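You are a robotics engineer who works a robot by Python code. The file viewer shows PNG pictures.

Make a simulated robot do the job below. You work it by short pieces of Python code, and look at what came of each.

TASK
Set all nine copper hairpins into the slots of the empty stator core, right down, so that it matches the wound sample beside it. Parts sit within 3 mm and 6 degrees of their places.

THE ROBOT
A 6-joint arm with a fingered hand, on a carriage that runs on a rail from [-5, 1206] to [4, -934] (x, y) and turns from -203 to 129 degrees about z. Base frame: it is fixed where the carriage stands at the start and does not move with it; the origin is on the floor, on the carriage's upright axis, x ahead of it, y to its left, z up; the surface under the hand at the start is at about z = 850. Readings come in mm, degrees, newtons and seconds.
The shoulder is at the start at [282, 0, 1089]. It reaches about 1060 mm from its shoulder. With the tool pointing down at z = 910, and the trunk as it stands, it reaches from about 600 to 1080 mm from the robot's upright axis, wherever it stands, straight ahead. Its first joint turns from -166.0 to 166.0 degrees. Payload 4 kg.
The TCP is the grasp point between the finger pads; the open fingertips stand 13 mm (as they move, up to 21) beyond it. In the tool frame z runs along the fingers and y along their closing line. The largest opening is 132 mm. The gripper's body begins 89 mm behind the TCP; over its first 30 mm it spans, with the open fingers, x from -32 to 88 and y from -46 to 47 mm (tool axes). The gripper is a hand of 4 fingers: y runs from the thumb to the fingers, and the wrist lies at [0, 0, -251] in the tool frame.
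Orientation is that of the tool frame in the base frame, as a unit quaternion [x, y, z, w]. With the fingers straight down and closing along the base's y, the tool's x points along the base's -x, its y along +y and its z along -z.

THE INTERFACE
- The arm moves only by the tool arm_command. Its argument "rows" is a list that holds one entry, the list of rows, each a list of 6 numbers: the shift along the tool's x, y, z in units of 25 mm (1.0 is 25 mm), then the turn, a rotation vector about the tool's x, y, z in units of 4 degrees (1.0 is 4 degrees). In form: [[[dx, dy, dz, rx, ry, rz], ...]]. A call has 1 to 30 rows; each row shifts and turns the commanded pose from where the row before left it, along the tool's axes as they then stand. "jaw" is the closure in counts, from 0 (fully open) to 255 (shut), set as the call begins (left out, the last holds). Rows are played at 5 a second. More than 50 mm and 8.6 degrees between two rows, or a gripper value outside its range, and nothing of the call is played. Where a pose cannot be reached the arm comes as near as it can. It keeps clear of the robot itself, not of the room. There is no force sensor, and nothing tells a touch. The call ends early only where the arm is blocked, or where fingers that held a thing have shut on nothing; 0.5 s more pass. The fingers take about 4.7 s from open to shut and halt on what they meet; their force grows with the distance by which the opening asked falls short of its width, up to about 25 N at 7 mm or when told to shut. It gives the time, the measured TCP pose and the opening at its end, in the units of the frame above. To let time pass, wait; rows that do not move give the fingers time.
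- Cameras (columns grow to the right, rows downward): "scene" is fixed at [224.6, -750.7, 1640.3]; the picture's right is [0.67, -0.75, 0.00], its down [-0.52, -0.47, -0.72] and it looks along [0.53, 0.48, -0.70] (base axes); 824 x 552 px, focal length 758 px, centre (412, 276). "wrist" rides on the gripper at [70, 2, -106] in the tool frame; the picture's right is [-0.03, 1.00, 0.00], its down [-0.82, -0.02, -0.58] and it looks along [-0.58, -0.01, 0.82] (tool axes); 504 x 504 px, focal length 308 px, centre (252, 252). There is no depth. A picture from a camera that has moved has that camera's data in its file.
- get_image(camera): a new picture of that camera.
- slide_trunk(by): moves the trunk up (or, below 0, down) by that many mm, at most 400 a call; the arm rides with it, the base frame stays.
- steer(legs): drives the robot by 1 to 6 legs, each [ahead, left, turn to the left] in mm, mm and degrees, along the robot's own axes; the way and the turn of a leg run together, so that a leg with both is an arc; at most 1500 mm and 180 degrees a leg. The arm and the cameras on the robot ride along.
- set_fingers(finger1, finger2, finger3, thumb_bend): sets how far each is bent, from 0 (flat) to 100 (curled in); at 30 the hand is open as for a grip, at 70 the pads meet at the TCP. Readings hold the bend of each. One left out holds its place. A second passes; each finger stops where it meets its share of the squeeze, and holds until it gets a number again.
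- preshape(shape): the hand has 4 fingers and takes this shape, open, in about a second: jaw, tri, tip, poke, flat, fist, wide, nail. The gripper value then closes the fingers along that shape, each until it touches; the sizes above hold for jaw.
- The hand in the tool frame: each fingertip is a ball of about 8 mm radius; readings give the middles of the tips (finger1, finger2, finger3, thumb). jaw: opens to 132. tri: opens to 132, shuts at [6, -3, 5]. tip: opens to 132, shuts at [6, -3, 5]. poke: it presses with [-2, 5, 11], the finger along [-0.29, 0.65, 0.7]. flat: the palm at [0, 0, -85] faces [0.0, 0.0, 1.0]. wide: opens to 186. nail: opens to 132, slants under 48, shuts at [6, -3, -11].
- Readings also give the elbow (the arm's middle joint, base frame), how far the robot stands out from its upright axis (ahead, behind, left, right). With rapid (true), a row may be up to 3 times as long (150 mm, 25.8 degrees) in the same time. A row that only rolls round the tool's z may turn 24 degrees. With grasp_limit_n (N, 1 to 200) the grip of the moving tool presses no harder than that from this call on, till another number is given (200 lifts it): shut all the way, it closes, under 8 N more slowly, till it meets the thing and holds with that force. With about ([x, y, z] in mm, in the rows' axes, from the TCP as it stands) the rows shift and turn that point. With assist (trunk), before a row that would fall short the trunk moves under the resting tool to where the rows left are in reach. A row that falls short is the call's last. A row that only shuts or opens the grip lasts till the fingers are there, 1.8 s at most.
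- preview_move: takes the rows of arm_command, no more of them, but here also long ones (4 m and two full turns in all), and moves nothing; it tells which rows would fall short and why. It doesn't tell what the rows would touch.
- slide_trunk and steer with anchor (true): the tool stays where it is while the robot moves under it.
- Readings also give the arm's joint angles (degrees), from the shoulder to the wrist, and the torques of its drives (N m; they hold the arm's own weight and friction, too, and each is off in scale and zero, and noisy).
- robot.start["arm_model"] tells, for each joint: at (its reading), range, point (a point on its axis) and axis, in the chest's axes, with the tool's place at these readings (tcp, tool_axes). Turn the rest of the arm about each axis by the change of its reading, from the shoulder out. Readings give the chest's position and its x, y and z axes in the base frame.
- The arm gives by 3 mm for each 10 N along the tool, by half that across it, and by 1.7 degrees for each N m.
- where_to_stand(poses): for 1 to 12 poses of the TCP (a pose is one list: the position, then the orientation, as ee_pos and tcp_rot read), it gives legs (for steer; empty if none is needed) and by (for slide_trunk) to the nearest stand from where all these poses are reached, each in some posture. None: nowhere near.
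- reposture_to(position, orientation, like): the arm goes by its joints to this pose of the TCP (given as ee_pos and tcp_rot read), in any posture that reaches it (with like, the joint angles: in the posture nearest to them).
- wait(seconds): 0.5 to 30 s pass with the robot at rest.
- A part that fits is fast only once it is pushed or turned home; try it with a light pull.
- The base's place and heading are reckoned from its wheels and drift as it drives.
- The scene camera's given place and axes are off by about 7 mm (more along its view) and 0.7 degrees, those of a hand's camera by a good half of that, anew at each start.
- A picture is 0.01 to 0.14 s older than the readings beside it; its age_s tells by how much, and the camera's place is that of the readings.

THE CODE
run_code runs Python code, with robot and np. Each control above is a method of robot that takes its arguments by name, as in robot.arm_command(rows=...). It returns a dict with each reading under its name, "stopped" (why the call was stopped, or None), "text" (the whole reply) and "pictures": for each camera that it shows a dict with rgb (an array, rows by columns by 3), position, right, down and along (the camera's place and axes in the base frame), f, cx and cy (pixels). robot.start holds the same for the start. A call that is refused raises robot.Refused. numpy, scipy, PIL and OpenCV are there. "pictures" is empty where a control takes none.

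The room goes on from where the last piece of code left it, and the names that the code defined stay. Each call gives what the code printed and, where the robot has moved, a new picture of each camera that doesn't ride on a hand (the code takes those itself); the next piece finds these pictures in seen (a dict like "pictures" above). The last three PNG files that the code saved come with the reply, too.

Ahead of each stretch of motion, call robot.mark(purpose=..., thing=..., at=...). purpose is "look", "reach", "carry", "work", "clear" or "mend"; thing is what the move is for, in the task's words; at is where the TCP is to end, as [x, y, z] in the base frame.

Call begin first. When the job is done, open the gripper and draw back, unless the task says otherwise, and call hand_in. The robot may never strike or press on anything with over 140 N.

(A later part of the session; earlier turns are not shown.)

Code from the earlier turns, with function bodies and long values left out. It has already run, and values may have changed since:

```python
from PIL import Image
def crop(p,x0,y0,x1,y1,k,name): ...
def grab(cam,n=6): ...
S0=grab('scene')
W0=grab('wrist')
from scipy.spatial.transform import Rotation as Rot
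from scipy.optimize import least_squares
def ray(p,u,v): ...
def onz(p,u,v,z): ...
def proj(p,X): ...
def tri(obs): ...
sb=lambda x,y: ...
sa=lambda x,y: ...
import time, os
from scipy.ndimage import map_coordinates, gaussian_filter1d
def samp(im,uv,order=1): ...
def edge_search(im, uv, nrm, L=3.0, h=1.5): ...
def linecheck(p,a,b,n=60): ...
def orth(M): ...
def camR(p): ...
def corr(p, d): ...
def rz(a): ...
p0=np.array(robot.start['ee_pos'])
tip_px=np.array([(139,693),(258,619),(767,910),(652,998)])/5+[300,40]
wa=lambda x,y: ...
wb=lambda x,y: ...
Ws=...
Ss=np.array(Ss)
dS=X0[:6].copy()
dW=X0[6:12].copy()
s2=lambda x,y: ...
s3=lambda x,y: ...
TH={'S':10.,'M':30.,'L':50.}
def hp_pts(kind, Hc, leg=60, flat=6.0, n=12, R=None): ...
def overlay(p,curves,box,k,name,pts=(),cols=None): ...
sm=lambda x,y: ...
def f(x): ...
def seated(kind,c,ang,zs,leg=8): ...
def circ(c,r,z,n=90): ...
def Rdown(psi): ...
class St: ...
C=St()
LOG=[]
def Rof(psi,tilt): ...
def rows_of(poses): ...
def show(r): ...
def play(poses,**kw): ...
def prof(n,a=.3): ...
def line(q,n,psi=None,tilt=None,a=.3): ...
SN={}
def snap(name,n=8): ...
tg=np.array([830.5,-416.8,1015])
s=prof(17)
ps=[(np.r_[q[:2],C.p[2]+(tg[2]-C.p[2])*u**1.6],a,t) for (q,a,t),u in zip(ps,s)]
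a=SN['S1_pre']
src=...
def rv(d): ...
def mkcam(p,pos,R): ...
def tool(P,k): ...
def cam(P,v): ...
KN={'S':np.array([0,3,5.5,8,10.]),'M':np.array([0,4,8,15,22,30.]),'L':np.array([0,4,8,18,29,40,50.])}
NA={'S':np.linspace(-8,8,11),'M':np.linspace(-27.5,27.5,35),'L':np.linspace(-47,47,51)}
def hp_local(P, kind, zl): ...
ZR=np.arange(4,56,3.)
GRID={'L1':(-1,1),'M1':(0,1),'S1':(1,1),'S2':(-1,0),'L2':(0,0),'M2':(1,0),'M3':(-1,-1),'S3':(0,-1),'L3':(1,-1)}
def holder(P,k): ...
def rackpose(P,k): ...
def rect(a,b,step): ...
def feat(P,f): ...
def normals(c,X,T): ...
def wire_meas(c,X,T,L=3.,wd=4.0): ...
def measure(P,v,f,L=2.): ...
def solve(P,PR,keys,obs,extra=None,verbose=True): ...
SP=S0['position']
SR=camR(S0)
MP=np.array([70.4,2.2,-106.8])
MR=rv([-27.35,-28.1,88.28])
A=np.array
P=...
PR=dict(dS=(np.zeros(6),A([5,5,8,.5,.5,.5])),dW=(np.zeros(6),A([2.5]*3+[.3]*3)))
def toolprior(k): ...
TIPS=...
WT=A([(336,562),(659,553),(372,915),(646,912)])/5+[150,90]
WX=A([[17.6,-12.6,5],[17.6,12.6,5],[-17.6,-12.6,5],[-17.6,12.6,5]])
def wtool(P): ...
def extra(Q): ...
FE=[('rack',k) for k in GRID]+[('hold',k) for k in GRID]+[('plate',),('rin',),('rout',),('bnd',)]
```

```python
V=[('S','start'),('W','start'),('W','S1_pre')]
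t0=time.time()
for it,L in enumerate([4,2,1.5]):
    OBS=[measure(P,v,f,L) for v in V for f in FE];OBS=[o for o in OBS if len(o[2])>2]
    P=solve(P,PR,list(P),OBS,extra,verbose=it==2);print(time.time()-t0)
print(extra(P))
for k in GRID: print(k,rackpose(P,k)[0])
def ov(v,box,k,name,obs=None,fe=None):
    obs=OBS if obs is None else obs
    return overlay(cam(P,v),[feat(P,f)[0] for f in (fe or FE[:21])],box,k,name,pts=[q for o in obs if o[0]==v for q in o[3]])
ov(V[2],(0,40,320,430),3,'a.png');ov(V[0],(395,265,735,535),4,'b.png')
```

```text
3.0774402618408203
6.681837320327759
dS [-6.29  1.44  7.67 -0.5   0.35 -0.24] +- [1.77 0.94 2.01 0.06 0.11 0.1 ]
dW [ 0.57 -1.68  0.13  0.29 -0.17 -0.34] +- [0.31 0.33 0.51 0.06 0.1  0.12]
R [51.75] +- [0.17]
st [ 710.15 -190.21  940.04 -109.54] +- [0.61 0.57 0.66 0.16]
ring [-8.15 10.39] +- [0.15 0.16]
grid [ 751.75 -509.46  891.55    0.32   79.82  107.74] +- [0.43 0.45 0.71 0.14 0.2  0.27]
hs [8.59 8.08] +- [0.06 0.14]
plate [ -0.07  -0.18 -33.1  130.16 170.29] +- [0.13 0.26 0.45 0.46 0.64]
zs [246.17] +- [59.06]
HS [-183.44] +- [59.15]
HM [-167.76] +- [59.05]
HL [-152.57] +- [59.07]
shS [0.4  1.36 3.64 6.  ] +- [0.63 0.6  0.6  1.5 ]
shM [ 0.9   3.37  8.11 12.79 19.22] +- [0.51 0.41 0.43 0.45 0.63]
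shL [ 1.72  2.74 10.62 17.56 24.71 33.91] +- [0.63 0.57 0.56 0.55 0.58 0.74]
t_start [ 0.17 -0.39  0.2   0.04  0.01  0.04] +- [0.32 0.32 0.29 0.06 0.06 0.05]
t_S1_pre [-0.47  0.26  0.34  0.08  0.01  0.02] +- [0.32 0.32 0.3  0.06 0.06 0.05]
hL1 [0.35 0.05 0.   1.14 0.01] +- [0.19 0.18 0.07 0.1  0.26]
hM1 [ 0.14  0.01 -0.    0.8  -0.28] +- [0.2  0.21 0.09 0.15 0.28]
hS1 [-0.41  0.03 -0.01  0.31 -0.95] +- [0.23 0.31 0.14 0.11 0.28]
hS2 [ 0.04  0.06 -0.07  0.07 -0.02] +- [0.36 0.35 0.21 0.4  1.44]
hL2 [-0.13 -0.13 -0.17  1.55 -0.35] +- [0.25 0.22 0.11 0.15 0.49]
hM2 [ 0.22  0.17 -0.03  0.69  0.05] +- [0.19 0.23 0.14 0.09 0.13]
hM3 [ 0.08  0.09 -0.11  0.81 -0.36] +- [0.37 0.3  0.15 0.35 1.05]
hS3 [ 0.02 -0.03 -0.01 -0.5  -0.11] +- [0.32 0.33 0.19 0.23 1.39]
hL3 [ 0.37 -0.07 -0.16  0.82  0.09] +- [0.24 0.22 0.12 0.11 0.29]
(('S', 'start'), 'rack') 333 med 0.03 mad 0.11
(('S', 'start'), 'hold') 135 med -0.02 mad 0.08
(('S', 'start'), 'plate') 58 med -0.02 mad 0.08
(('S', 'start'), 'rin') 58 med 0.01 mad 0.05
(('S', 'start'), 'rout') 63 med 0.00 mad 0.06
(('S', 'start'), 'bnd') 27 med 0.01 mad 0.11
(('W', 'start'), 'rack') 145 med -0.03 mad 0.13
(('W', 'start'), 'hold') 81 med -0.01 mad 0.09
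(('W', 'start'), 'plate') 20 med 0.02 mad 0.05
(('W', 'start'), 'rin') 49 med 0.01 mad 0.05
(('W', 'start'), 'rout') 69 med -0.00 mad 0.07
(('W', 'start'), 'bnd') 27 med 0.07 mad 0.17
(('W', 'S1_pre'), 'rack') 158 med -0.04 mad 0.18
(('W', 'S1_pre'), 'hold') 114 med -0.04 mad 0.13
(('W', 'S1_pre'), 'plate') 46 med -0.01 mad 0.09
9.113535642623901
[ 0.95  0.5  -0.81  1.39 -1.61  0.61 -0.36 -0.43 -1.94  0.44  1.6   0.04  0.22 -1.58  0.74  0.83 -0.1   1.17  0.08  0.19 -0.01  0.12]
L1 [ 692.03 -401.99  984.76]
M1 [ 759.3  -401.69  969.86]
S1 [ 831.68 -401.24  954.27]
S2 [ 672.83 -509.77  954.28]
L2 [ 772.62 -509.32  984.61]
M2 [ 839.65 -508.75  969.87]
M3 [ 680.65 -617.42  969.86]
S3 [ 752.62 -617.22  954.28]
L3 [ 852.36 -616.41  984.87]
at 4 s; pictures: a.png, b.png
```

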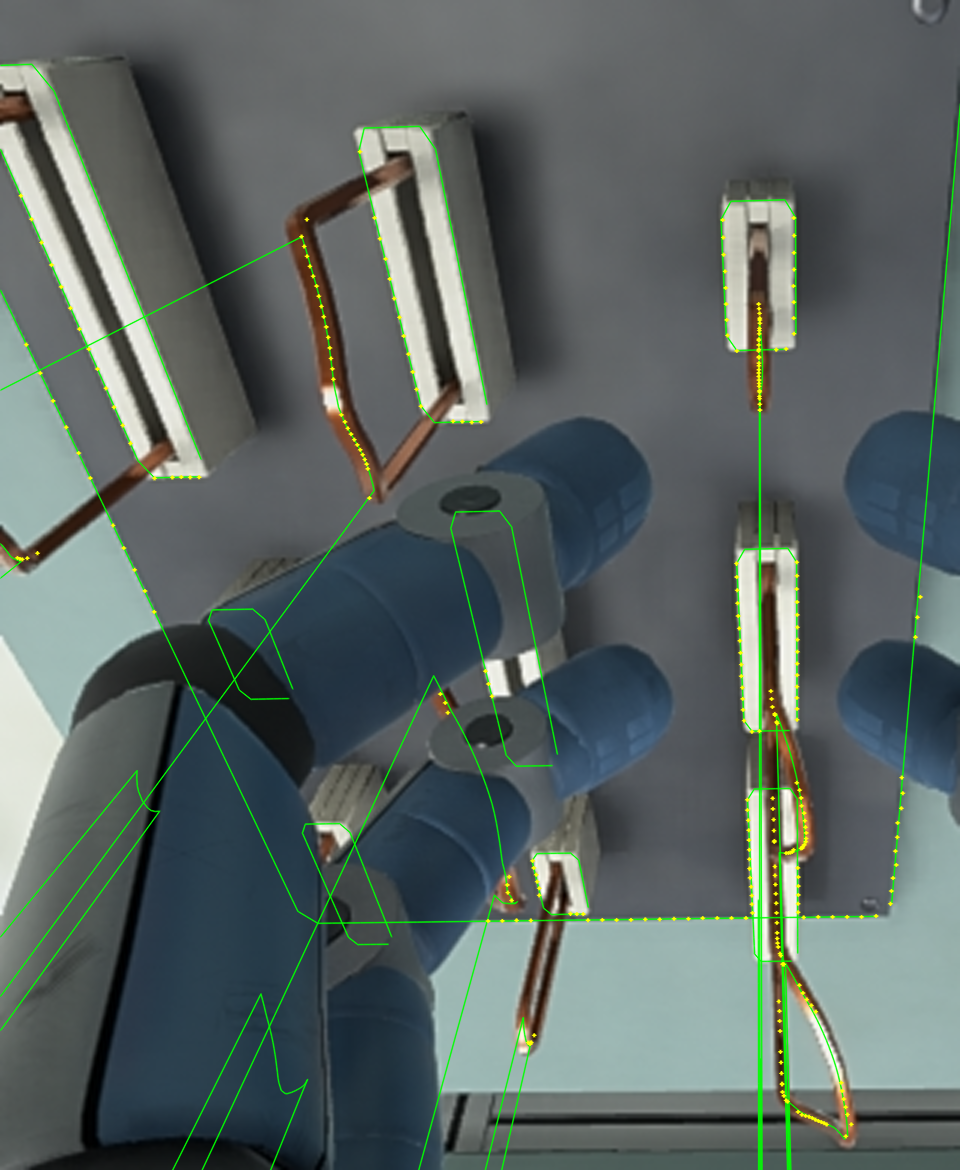

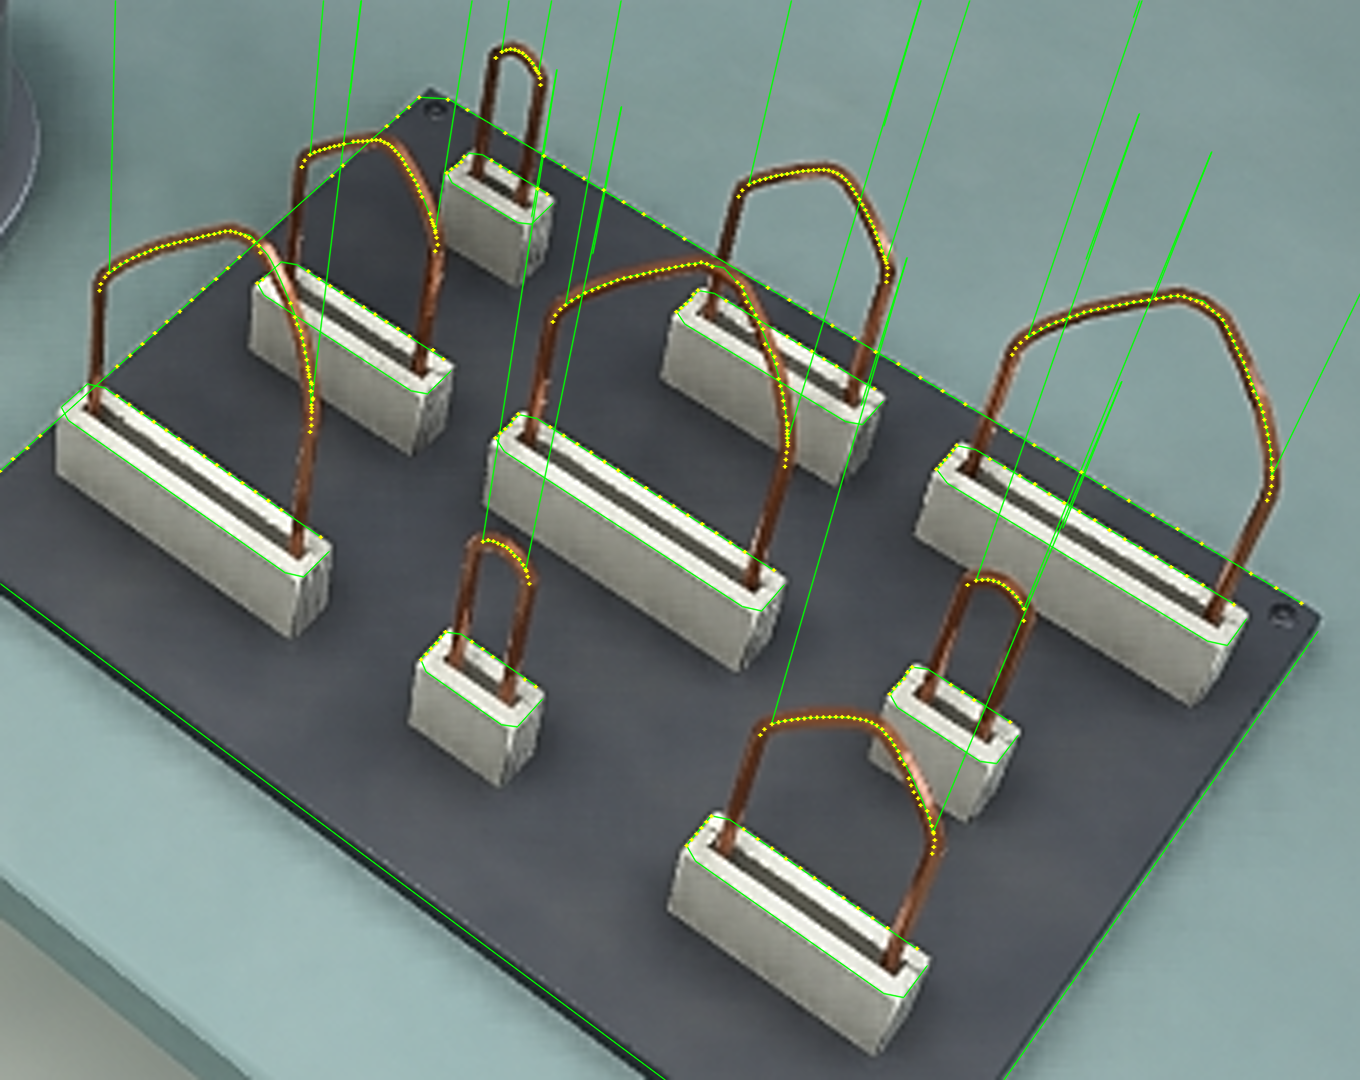

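```python
for k in 'SML': P['H'+k]=P['H'+k]+P['zs']-57
P['zs']=A([57.])
ex0=extra
def extra(Q):
    X=feat(Q,('slots',))[0][:18]
    return np.r_[ex0(Q),(proj(cam(Q,V[0]),X)-Ss).ravel()/.5,(proj(cam(Q,V[1]),X)-Ws).ravel()/.5]
for it,L in enumerate([3,2,1.5]):
    OBS=[measure(P,v,f,L) for v in V for f in FE];OBS=[o for o in OBS if len(o[2])>2]
    P=solve(P,PR,[k for k in P if k!='zs'],OBS,extra,verbose=it==2)
print(extra(P)[:22])
for k in GRID: print(k,rackpose(P,k)[0])
ov(V[2],(0,40,320,430),3,'a.png');ov(V[0],(395,265,735,535),4,'b.png');ov(V[1],(0,80,240,290),5,'c.png')
for v in V:
  for k in ('S1','M1'):
    uv,n,ok,wid=wire_meas(cam(P,v),*feat(P,('rack',k)));print(v,k,wid[ok].round(1))
```

```text
dS [-6.98  1.06  7.39 -0.53  0.39 -0.23] +- [1.8  0.91 1.99 0.06 0.11 0.1 ]
dW [ 0.55 -1.71  0.16  0.29 -0.18 -0.33] +- [0.31 0.33 0.49 0.06 0.1  0.12]
R [52.] +- [0.13]
st [ 710.12 -190.28  939.99 -109.66] +- [0.6  0.55 0.64 0.16]
ring [-8.45 10.14] +- [0.09 0.09]
grid [ 751.69 -509.55  891.47    0.3    79.85  107.79] +- [0.42 0.44 0.71 0.14 0.2  0.27]
hs [8.6  7.95] +- [0.06 0.11]
plate [ -0.06  -0.21 -33.11 130.21 170.3 ] +- [0.12 0.27 0.45 0.46 0.65]
HS [5.76] +- [0.55]
HM [21.39] +- [0.46]
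HL [36.44] +- [0.58]
shS [0.39 1.38 3.64 6.  ] +- [0.64 0.61 0.62 1.5 ]
shM [ 0.87  3.36  8.04 12.92 19.35] +- [0.51 0.41 0.43 0.45 0.62]
shL [ 1.59  2.57 10.51 17.48 24.72 34.04] +- [0.65 0.58 0.57 0.55 0.58 0.75]
t_start [ 0.16 -0.4   0.22  0.04  0.01  0.03] +- [0.32 0.32 0.29 0.06 0.06 0.05]
t_S1_pre [-0.47  0.27  0.33  0.08  0.01  0.03] +- [0.32 0.32 0.29 0.06 0.06 0.05]
hL1 [ 0.14 -0.06 -0.04  1.24 -0.02] +- [0.18 0.16 0.16 0.18 0.16]
hM1 [ 0.16  0.09  0.1   0.76 -0.12] +- [0.19 0.15 0.17 0.17 0.2 ]
hS1 [-0.13  0.1   0.   -0.04 -1.21] +- [0.15 0.18 0.22 0.21 0.4 ]
hS2 [-0.09  0.04  0.05  0.21  0.27] +- [0.26 0.2  0.25 0.39 1.05]
hL2 [ 0.09 -0.01 -0.03  1.27  0.02] +- [0.28 0.18 0.19 0.25 0.32]
hM2 [ 0.01  0.04 -0.12  0.87 -0.03] +- [0.17 0.18 0.21 0.19 0.21]
hM3 [ 0.15 -0.05 -0.13  0.77 -0.68] +- [0.36 0.2  0.22 0.36 0.64]
hS3 [ 0.01  0.17  0.02 -0.39 -0.17] +- [0.35 0.2  0.24 0.44 1.27]
hL3 [ 0.28  0.01 -0.12  0.91  0.14] +- [0.2  0.19 0.19 0.21 0.17]
(('S', 'start'), 'rack') 551 med 0.01 mad 0.09
(('S', 'start'), 'hold') 135 med -0.01 mad 0.07
(('S', 'start'), 'plate') 58 med -0.02 mad 0.08
(('S', 'start'), 'rin') 58 med 0.03 mad 0.06
(('S', 'start'), 'rout') 63 med -0.00 mad 0.05
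(('S', 'start'), 'bnd') 27 med 0.07 mad 0.15
(('W', 'start'), 'rack') 246 med -0.01 mad 0.09
(('W', 'start'), 'hold') 81 med -0.01 mad 0.10
(('W', 'start'), 'plate') 20 med 0.03 mad 0.05
(('W', 'start'), 'rin') 49 med -0.01 mad 0.05
(('W', 'start'), 'rout') 69 med -0.03 mad 0.10
(('W', 'start'), 'bnd') 27 med 0.12 mad 0.27
(('W', 'S1_pre'), 'rack') 230 med -0.01 mad 0.14
(('W', 'S1_pre'), 'hold') 114 med -0.04 mad 0.11
(('W', 'S1_pre'), 'plate') 46 med -0.01 mad 0.09
[ 1.06  0.52 -0.73  1.41 -1.5   0.66 -0.21 -0.38 -2.04  0.37  1.54 -0.    0.15 -1.64  0.8   0.86 -0.02  1.19  0.16  0.21  0.07  0.14]
L1 [ 692.02 -402.09  984.49]
M1 [ 759.29 -401.79  969.77]
S1 [ 831.59 -401.27  954.24]
S2 [ 672.77 -509.97  954.23]
L2 [ 772.42 -509.4   984.48]
M2 [ 839.69 -508.89  969.75]
M3 [ 680.58 -617.67  969.77]
S3 [ 752.62 -617.19  954.24]
L3 [ 852.44 -616.57  984.61]
('S', 'start') S1 [5.1 3.6 4.3 4.3 3.9 4.5 4.3 4.1 4.  4.2 4.2 4.2 4.  4.3 4.3 4.6 4.8 4.5 4.7 4.4 4.8 4.6 4.7 4.4 4.1 4.1 4.  3.9 4.  4.2 4.1 3.9 4.1 4.3 3.7 4.4 4.7 4.5 4.7
 5.1 4.1 4.8]
('S', 'start') M1 [4.9 4.2 5.3 4.6 4.7 4.7 5.3 5.  5.  5.3 5.7 4.3 3.6 5.9 4.6 4.7 4.8 5.9 5.5 5.8 5.9 5.7 5.2 5.2 5.4 5.9 5.4 5.2 5.  4.9 4.7 5.3 4.7 4.6 4.6 4.4 4.2 3.8 4.1
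 4.4 4.1 4.1 4.3 4.1 4.3 4.2 4.1 4.  4.  3.9 4.  4.  4.6 4.4 3.7 3.1]
('W', 'start') S1 [5.4 4.5 4.1 3.1 3.8 4.6 4.4 4.5 4.3 4.4 4.4 4.5 3.9 4.1 4.1 4.1 4.2 4.4 4.4 4.3 4.3 4.3 4.2 4.3 4.2 4.3 4.2 4.2 4.  4.1 4.1 4.  4.  4.  3.4 4.2 4.2 4.3 4.2
 4.2 3.9 4.  4.4 3.4 3.9 5.4]
('W', 'start') M1 [5.6 4.5 4.1 3.5 4.1 4.1 4.  3.9 4.  4.  4.  4.  4.1 4.2 4.2 4.1 4.1 4.9 4.8 4.9 5.  5.1 5.1 5.  5.  5.  5.  5.3 5.3 5.2 5.3 5.4 5.1 4.9 4.9 4.6 4.6 4.6 4.4
 4.3 4.3 4.4 4.5 4.4 4.5 4.5 4.4 4.5 4.5 4.1 4.  4.  3.5 3.5 3.7 3.8 3.6 3.8 3.8 4.  4.2 4.3 4.8 4.3 3.6 3.9 4.2 4.6 5.2]
('W', 'S1_pre') S1 [5.4 5.5 5.3 5.1 5.  4.9 4.8 4.8 4.8 4.7 4.7 4.6 4.5 4.3 4.4 4.2 4.  3.8 3.4 3.8 3.9 3.9 3.8 4.  4.  4.  3.9 4.1 4.2 3.9 4.  4.  3.9 4.  4.  4.  4.  4.1 4.2
 4.3 4.1 3.8 4.  4.3 4.7]
('W', 'S1_pre') M1 [4.7 4.3 4.  4.2 3.6 4.6 4.8 4.8 4.8 4.7 4.8 4.8 4.7 4.7 4.6 4.2 4.5 4.4 4.5 4.5 4.4 4.5 4.4 4.5 4.5 4.8 4.5 4.5 4.5 4.5 4.4 4.5 4.4 4.4 4.5 4.4 4.4 4.5 4.5
 4.6 4.6 3.9 4.2 4.2 4.4 4.3 4.4 4.3 4.  3.7 3.6 4.  3.8 3.9 4.2 4. ]
at 4 s; pictures: a.png, b.png, c.png
```

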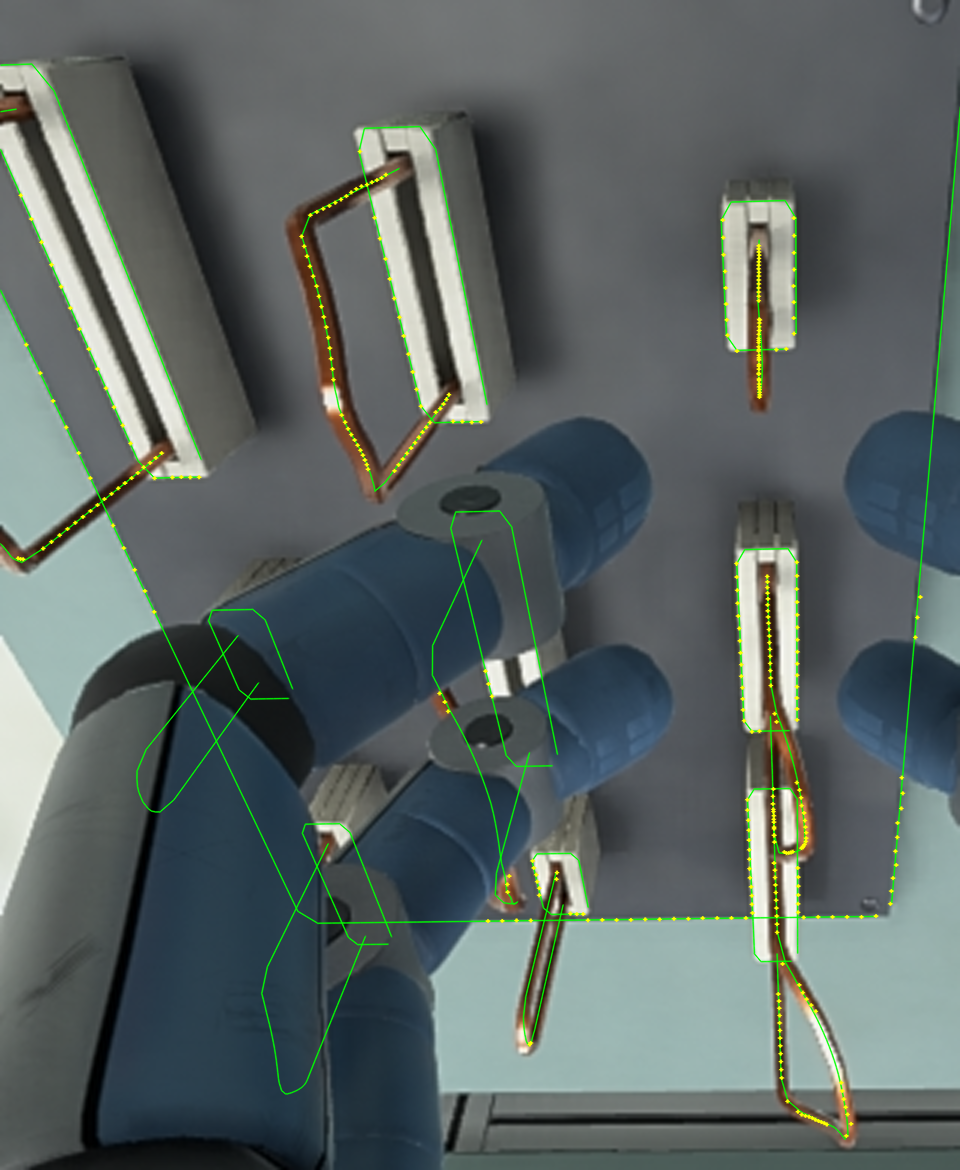

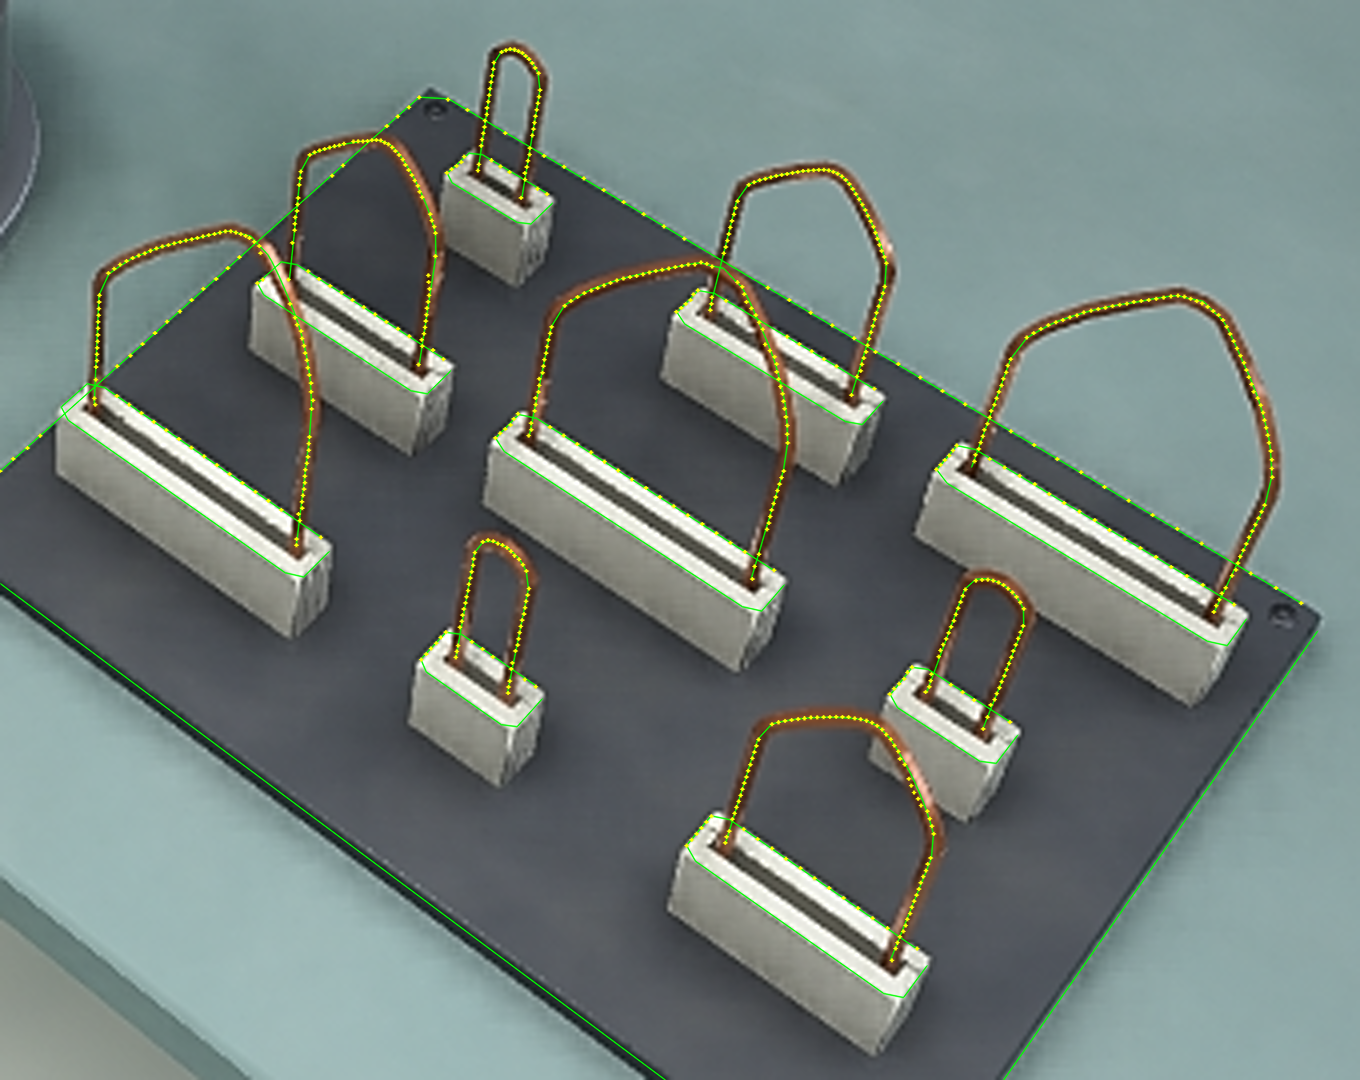

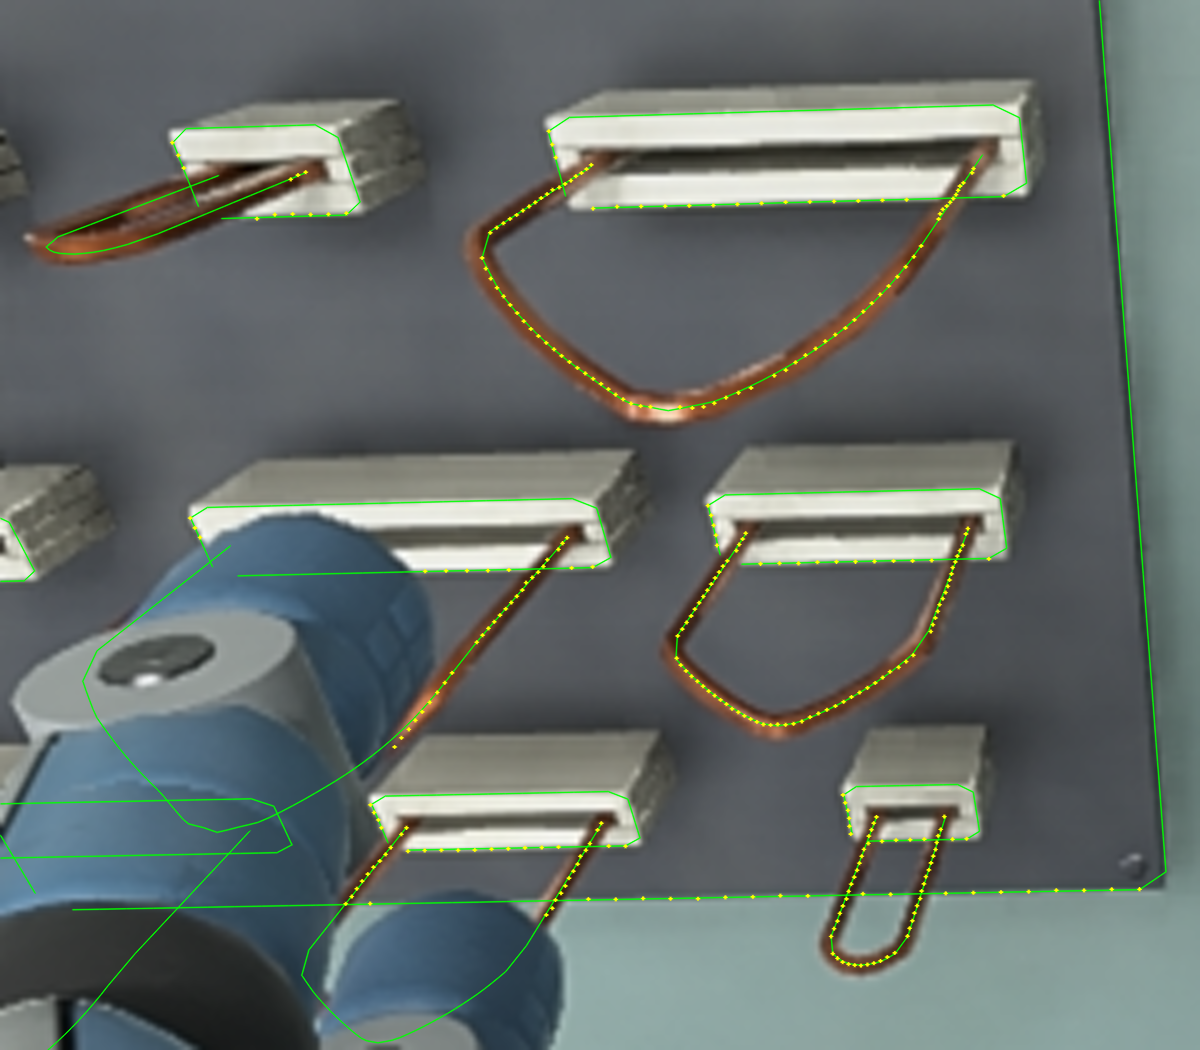

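```python
G=A([17.6,0,5.])
tg=A([831.4,-401.3,954.2])-Rdown(90)@G
robot.mark(purpose='reach',thing='small copper hairpin',at=tg.tolist())
r=play(line(tg,6),jaw=222)
a=snap('S1_at');print(toolprior('S1_at'))
v=('W','S1_at');V.append(v)
for L in (3,1.5):
    OBS=[o for o in OBS if o[0]!=v]+[o for o in [measure(P,v,f,L) for f in FE] if len(o[2])>2]
    P=solve(P,PR,[k for k in P if k!='zs'],OBS,extra,verbose=False)
for k in ('dW','dS','st','grid','t_S1_at','t_S1_pre'):print(k,P[k])
p,R=tool(P,'S1_at');print('apex in tool',R.T@(rackpose(P,'S1')[0]-p))
ov(v,(150,40,350,310),4,'a.png');crop(a['S'],460,215,580,345,8,'b.png');crop(a['W'],190,140,310,260,8,'c.png')
```

```text
t 5.6 stopped None pos [832.2, -420.5, 958.8] err [ 0.8 -1.6 -0.4] rerr [ 0.08 -0.08  0.  ] w 17.0
  tips [[18.8, 16.1, 4.6], [-18.2, 16.7, 4.9], [-17.9, -16.1, 4.7], [17.8, -17.8, 5.8]] 
  q [37.4, 47.5, 0.0, 69.6, 0.1, 63.0, -37.5] tq [-1.03, -29.22, 0.96, -9.17, -0.28, 0.02, -0.07] chest [282.8, 0.1, 1089.6]
(array([ 0.8 , -1.6 , -0.4 ,  0.08, -0.08,  0.  ]), array([ 0.3 , -1.7 ,  0.6 ,  0.12,  0.04,  0.15]))
dW [ 0.51 -1.83  0.25  0.27 -0.19 -0.32]
dS [-7.51  0.92  7.81 -0.53  0.43 -0.21]
st [ 710.21 -190.56  940.31 -109.69]
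grid [ 751.57 -509.56  891.81    0.25   79.79  107.73]
t_S1_at [ 0.38 -0.94 -0.15  0.1  -0.01  0.09]
t_S1_pre [-0.54  0.19  0.45  0.05  0.02  0.02]
apex in tool [18.37 -0.54  4.33]
at 6 s; pictures: scene, a.png, b.png, c.png
```

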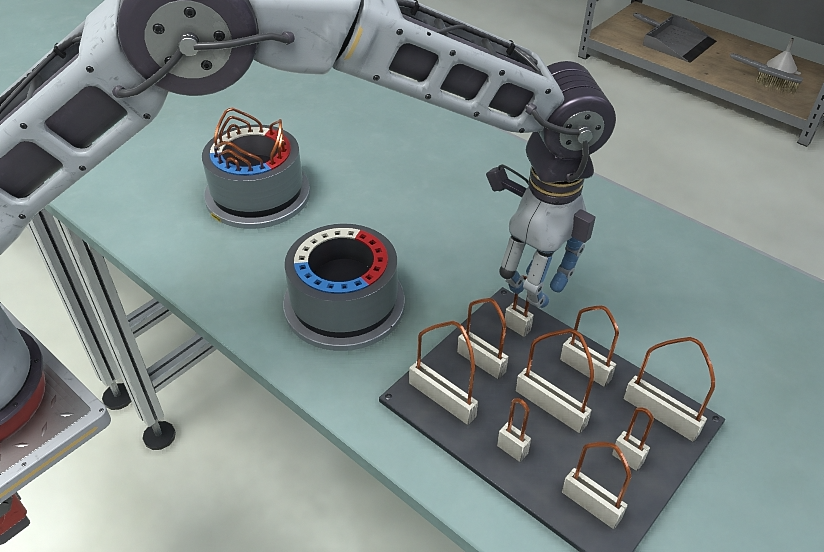

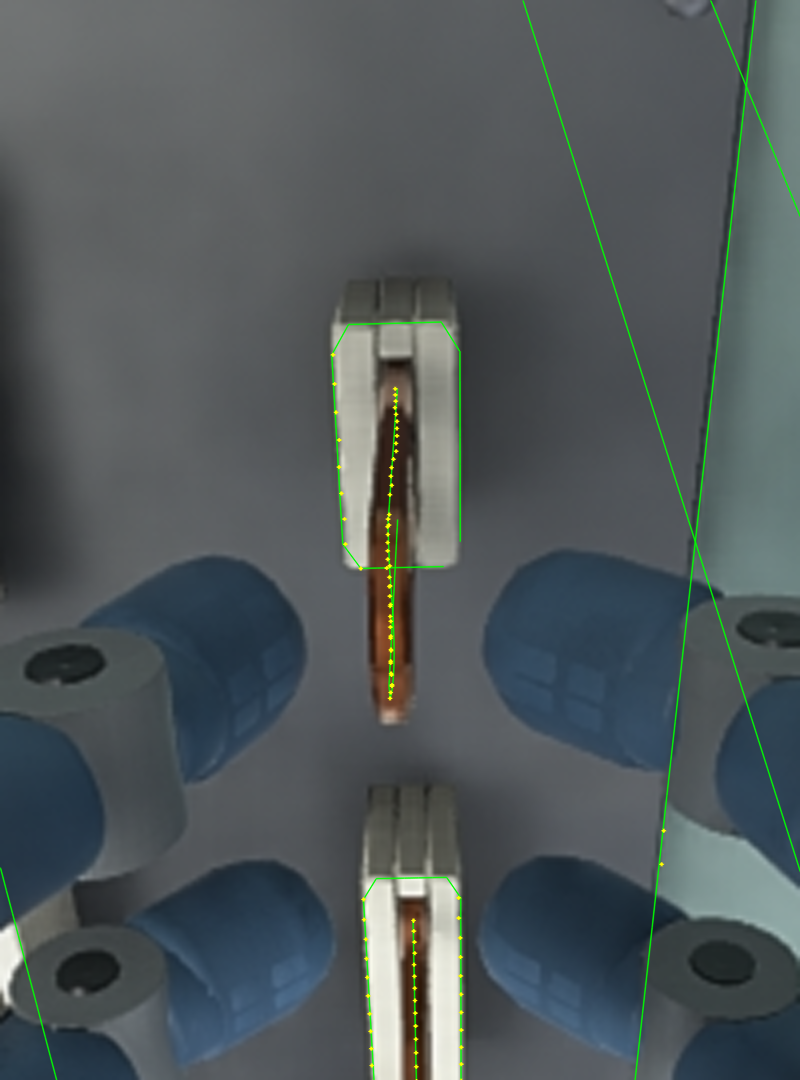

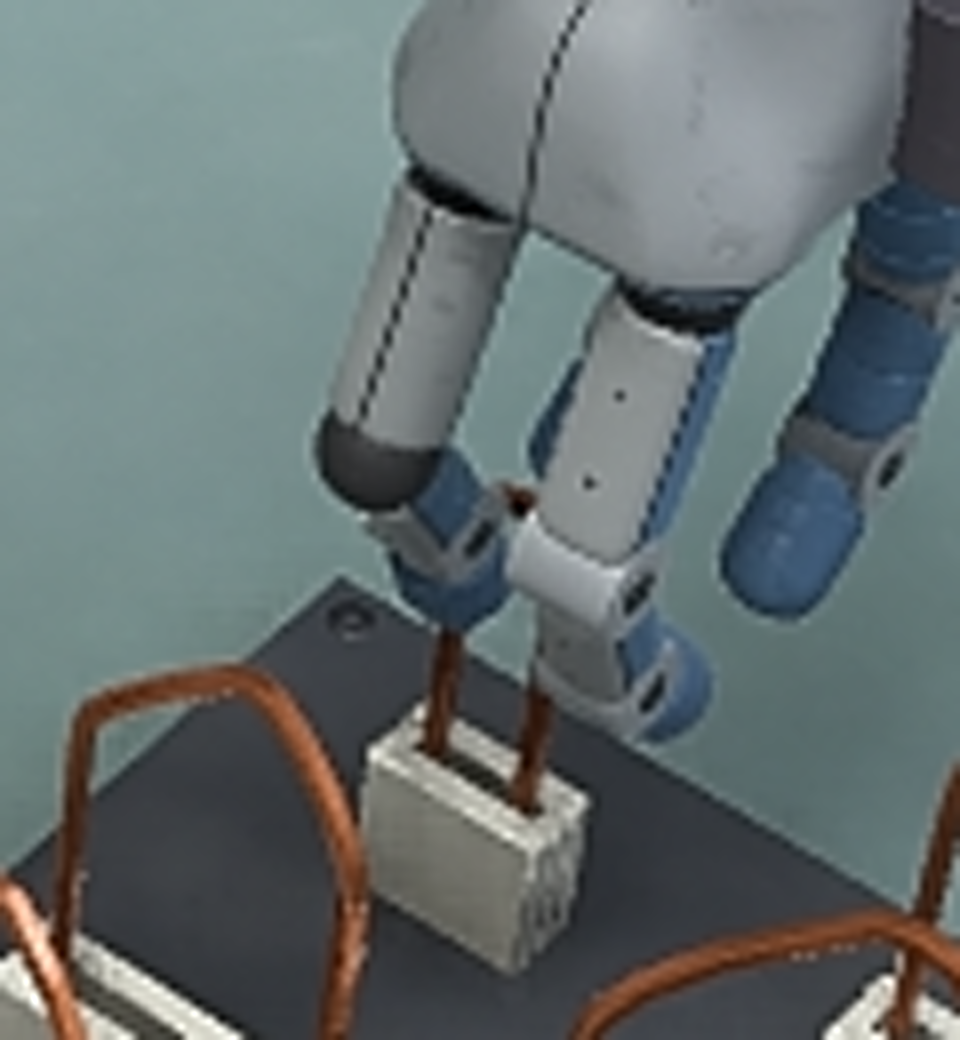

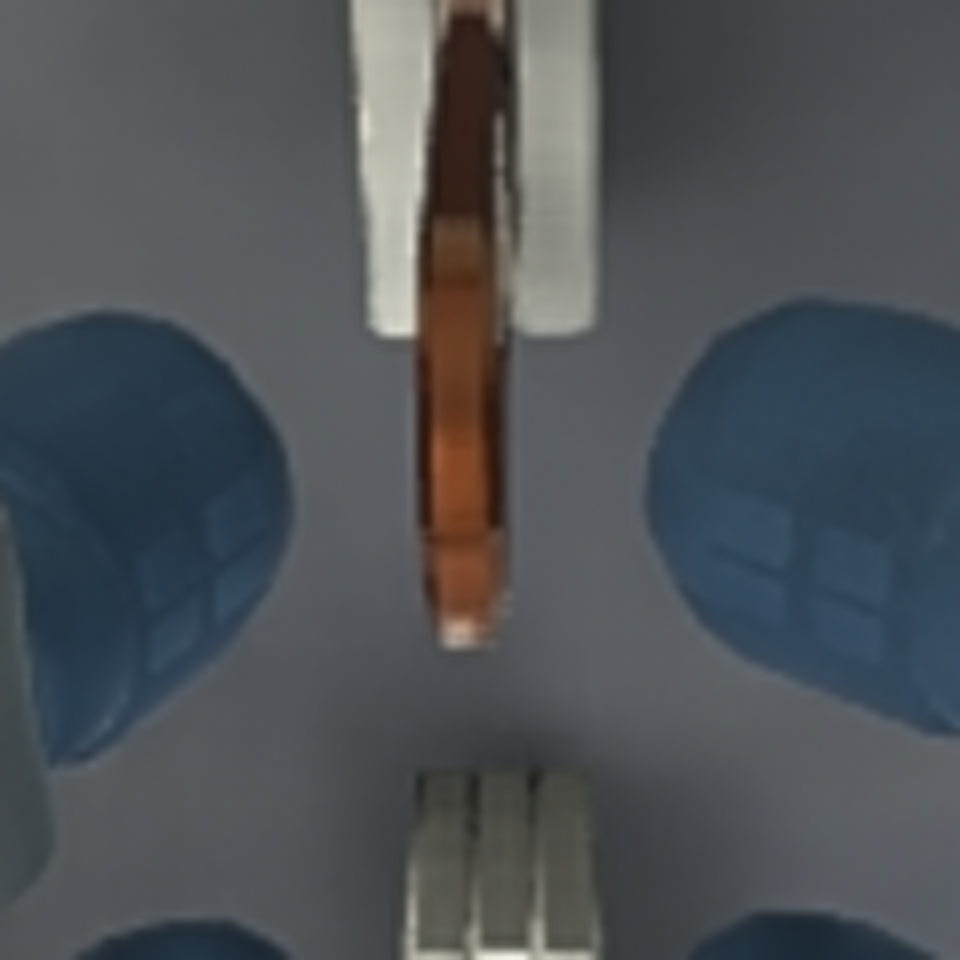

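```python
r=play(line(C.p+[0,0,.3],3),jaw=255,grasp_limit_n=15);print(r['text'])
a=snap('S1_grip');crop(a['W'],170,100,330,320,5,'a.png');crop(a['S'],460,215,580,345,8,'b.png')
```

```text
t 7.1 stopped None pos [832.9, -420.0, 959.1] err [ 1.5 -1.1 -0.4] rerr [ 0.08 -0.08  0.16] w 0.1
  tips [[17.7, 4.8, 3.8], [-17.6, 5.4, 4.3], [-18.1, -4.7, 4.3], [18.3, -4.2, 5.1]] 
  q [37.4, 47.4, 0.0, 69.6, 0.0, 63.0, -37.5] tq [-0.79, -28.97, 1.05, -9.89, -0.24, 0.14, -0.09] chest [282.8, 0.1, 1089.6]
time: 7.1
ee_pos: [832.9, -420.0, 959.1]
tcp_rot: [0.706, 0.708, 0.001, 0.0]
grip_width: 0.1
shape: jaw
bend: [71.0, 71.0, 71.0, 70.0]
fingertips: [[17.7, 4.8, 3.8], [-17.6, 5.4, 4.3], [-18.1, -4.7, 4.3], [18.3, -4.2, 5.1]]
joint angles: [37.4, 47.4, 0.0, 69.6, 0.0, 63.0, -37.5]
joint torques: [-0.79, -28.97, 1.05, -9.89, -0.24, 0.14, -0.09]
elbow: [552.8, -207.1, 1344.2]
joints allow a turn about the tool's z of: [210.0, -130.0]
trunk travel left (down, up): [-404.0, 224.0]
robot x, y, heading: [3.5, -3.1, 0.2]
stands out: [892.0, 300.0, 1437.0, 1164.0]
chest position: [282.8, 0.1, 1089.6]
chest axes: [[1.0, 0.0, 0.0], [0.0, 1.0, 0.0], [0.0, 0.0, 1.0]]
at 7 s; pictures: scene, a.png, b.png
```

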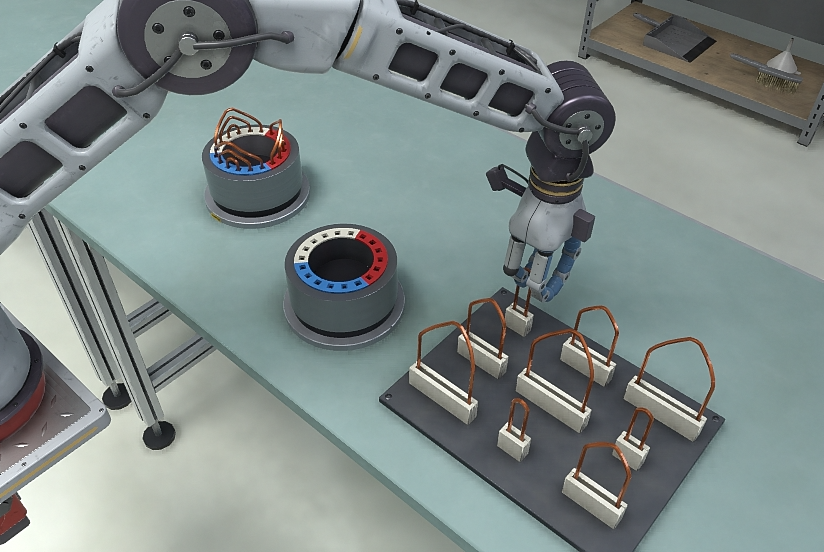

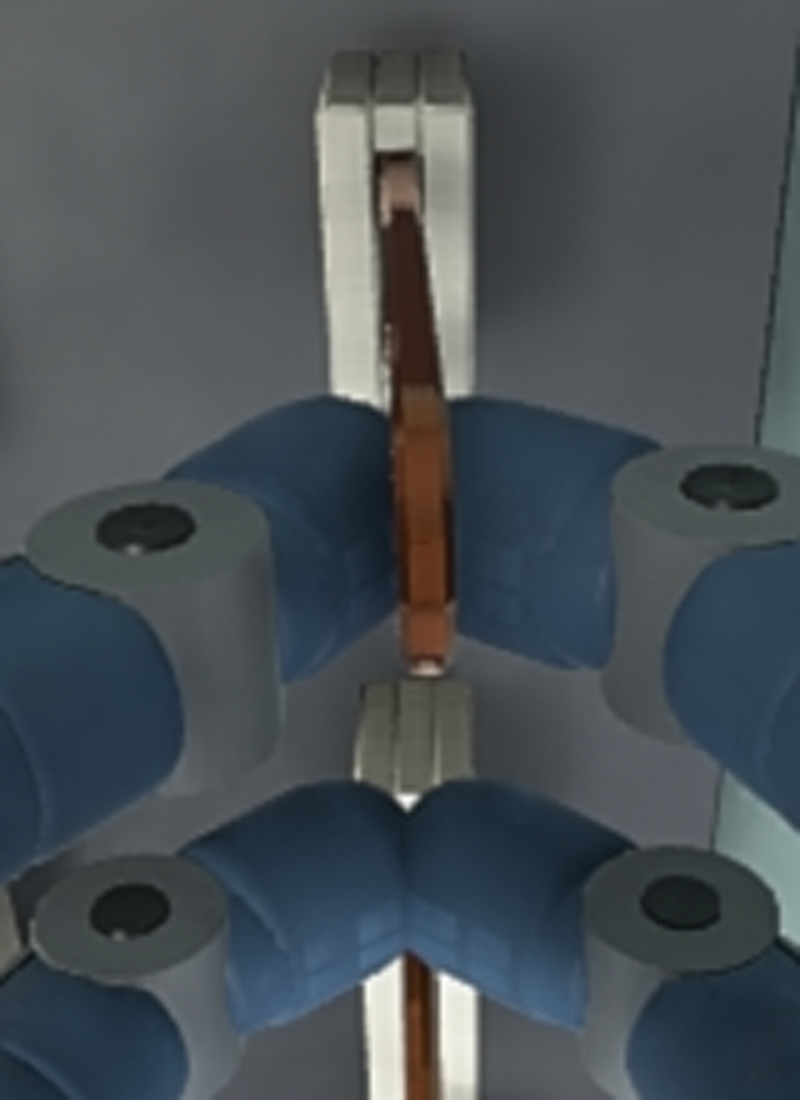

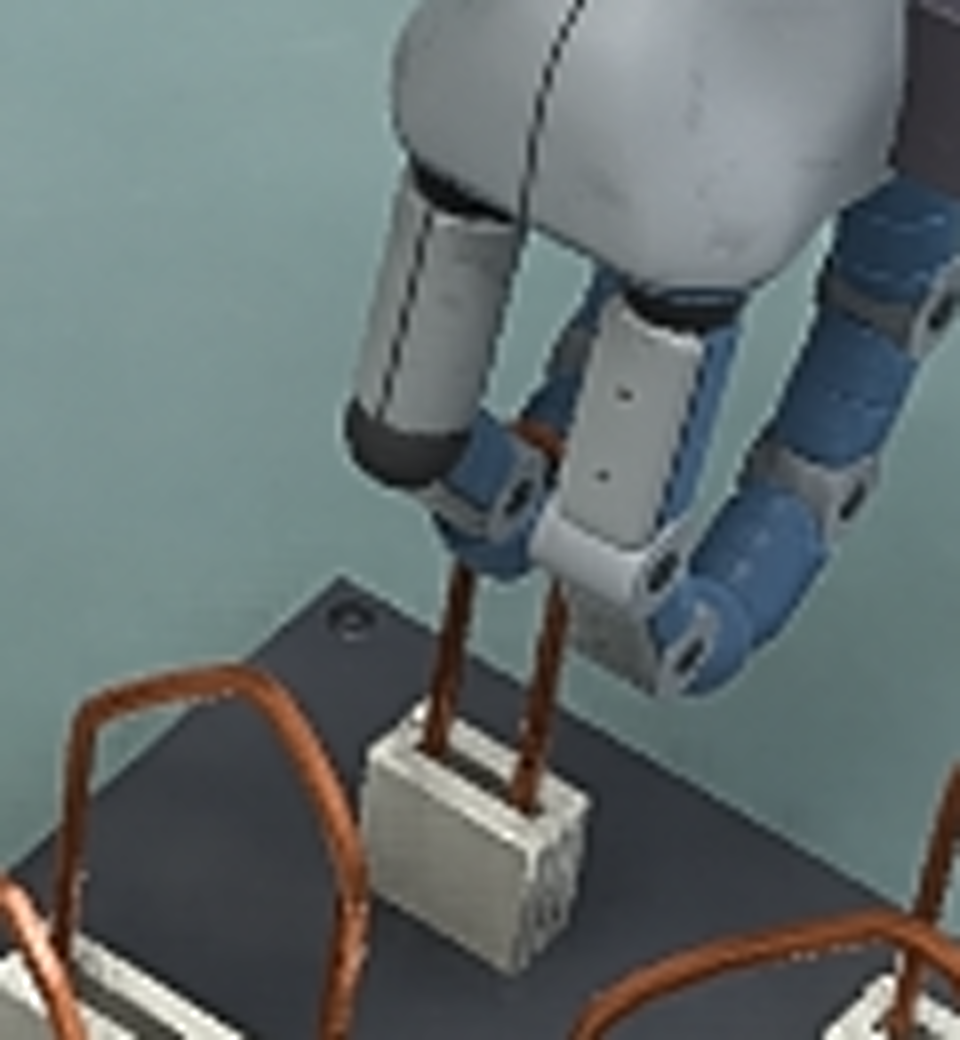

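```python
src2=r'''
RH=np.array([[0,1,0],[1,0,0],[0,0,-1.]])   # hairpin axes in the tool frame (bow = tool +y)
ZH=np.arange(4,80,2.)
feat0=feat;measure0=measure
def heldpose(P,k,g=None):
    p,R=tool(P,k);d=P['g_'+(g or k)];return p+R@d[:3],R@rv(d[3:])@RH
def feat(P,f):
    if f[0]=='held':
        p,R=heldpose(P,f[2],f[3]);X,T=hp_local(P,f[1],ZH);return X@R.T+p,T@R.T
    return feat0(P,f)
def segdist(c,X,a,b):
    o=c['position'];d=X-o;L=np.linalg.norm(d,axis=1);d=d/L[:,None];best=np.full(len(X),1e9)
    for s in np.linspace(0,1,8):
        q=a+(b-a)*s-o;t=np.clip(d@q,0,L);best=np.minimum(best,np.linalg.norm(q-t[:,None]*d,axis=1))
    return best
def hand_clear(P,v,X):
    p,R=tool(P,v[1]);c=cam(P,v);ok=np.ones(len(X),bool)
    for t in np.array(SN[v[1]]['r']['fingertips']):
        sg=np.sign(t[1]);ch=[t,t+[0,sg*15,-16],np.array([t[0],sg*(abs(t[1])*.7+34),-38]),np.array([t[0],sg*36,-85])]
        for a,b in zip(ch,ch[1:]): ok&=segdist(c,X,p+R@a,p+R@b)>(11.5 if v[0]=='S' else 8.)
    return ok
def self_clear(c,X,T):
    uv=proj(c,X);dep=(X-c['position'])@c['along'];w=4.3*c['f']/dep
    D2=np.linalg.norm(uv[:,None]-uv[None],axis=2);D3=np.linalg.norm(X[:,None]-X[None],axis=2)
    n=len(ZH);grp=np.r_[np.zeros(n),np.ones(len(X)-2*n),2*np.ones(n)]
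    close=(D2<(w[:,None]+w[None])/2+1.5)&(D3>12)&(grp[:,None]!=grp[None])
    hidden_behind=(D2<(w[:,None]-w[None])/2+1.2)
    return ~(close&(dep[None]<dep[:,None])).any(1)
def measure(P,v,f,L=2.,zmin=0):
    if f[0]=='held':
        c=cam(P,v);X,T=feat(P,f);uv,n,ok,wid=wire_meas(c,X,T,L+1);ok&=hand_clear(P,v,X)&(X[:,2]>zmin)&self_clear(c,X,T)
        return (v,f,np.where(ok)[0],uv[ok],n[ok],.6)
    return measure0(P,v,f,L)
def fit_held(k,kind,g0,zmin=0,Ls=(5,3,1.5),fe=None,sd=(2,2,3,4,4,4)):
    global P
    if 't_'+k not in P: toolprior(k)
    P['g_'+k]=np.array(g0,float);PR['g_'+k]=(np.array(g0,float),np.array(sd,float));f=('held',kind,k,k)
    for L in Ls:
        ob=[measure(P,(t,k),f,L,zmin) for t in 'SW']+[measure(P,('W',k),q,min(L,2.5)) for q in (fe if fe is not None else FE[9:])];ob=[o for o in ob if len(o[2])>2]
        P=solve(P,PR,['t_'+k,'g_'+k],ob,None,verbose=L==Ls[-1])
    SN[k]['obs']=ob;SN[k]['f']=f;return ob
def show_held(k,name='a.png',m=14,H=900,extra_curves=(),draw=True):
    ims=[]
    for t in 'SW':
        c=cam(P,(t,k));X=feat(P,SN[k]['f'])[0];uv=proj(c,np.vstack([X]+list(extra_curves)));lo=np.maximum(uv.min(0)-m*(1.5 if t=='W' else 1),0).astype(int);hi=(uv.max(0)+m*(1.5 if t=='W' else 1)).astype(int)
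        kk=max(2,min(9,int(H/(hi[1]-lo[1])),int(800/(hi[0]-lo[0]))))
        im=overlay(c,[X]+list(extra_curves) if draw else [],(*lo,*hi),kk,None,pts=[q for o in SN[k]['obs'] if o[0]==(t,k) for q in o[3]] if draw else []);ims.append(im)
    h=max(i.shape[0] for i in ims);Image.fromarray(np.hstack([np.pad(i,((0,h-i.shape[0]),(0,6),(0,0))) for i in ims])).save(name)
'''
open('lib2.py','w').write(src2);exec(src2)
def toolprior(k):
    s=SN[k];r=s['r'];w=s['W'];R1=Rot.from_quat(r['tcp_rot']).as_matrix();R2=camR(w)@MR.T
    d1=np.r_[A(r['ee_pos'])-s['p'],np.degrees(Rot.from_matrix(R1@s['R'].T).as_rotvec())]
    d2=np.r_[w['position']-s['R']@MP-s['p'],np.degrees(Rot.from_matrix(R2@s['R'].T).as_rotvec())]
    PR['t_'+k]=(np.r_[d1[:3]*.6+d2[:3]*.3,(d1[3:]+d2[3:])*.45],A([.4]*3+[.08]*3));P['t_'+k]=PR['t_'+k][0].copy();return d1,d2
fit_held('S1_grip','S',[18,.5,-5,0,0,0],zmin=894);show_held('S1_grip')
print(heldpose(P,'S1_grip'))
```

```text
t_S1_grip [ 0.29 -0.66 -0.08  0.08  0.02  0.14] +- [0.08 0.13 0.18 0.04 0.04 0.03]
g_S1_grip [18.07  2.27 -8.12  1.92  0.02  2.08] +- [0.71 0.13 1.5  0.16 0.74 1.2 ]
(('S', 'S1_grip'), 'held') 32 med -0.08 mad 0.10
(('W', 'S1_grip'), 'held') 43 med 0.00 mad 0.13
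(('W', 'S1_grip'), 'hold') 66 med -0.00 mad 0.11
(('W', 'S1_grip'), 'plate') 34 med 0.02 mad 0.13
(array([ 833.92, -401.5 ,  967.56]), array([[ 1.  ,  0.03,  0.03],
       [-0.03,  1.  , -0.  ],
       [-0.03,  0.  ,  1.  ]]))
at 7 s; pictures: a.png
```

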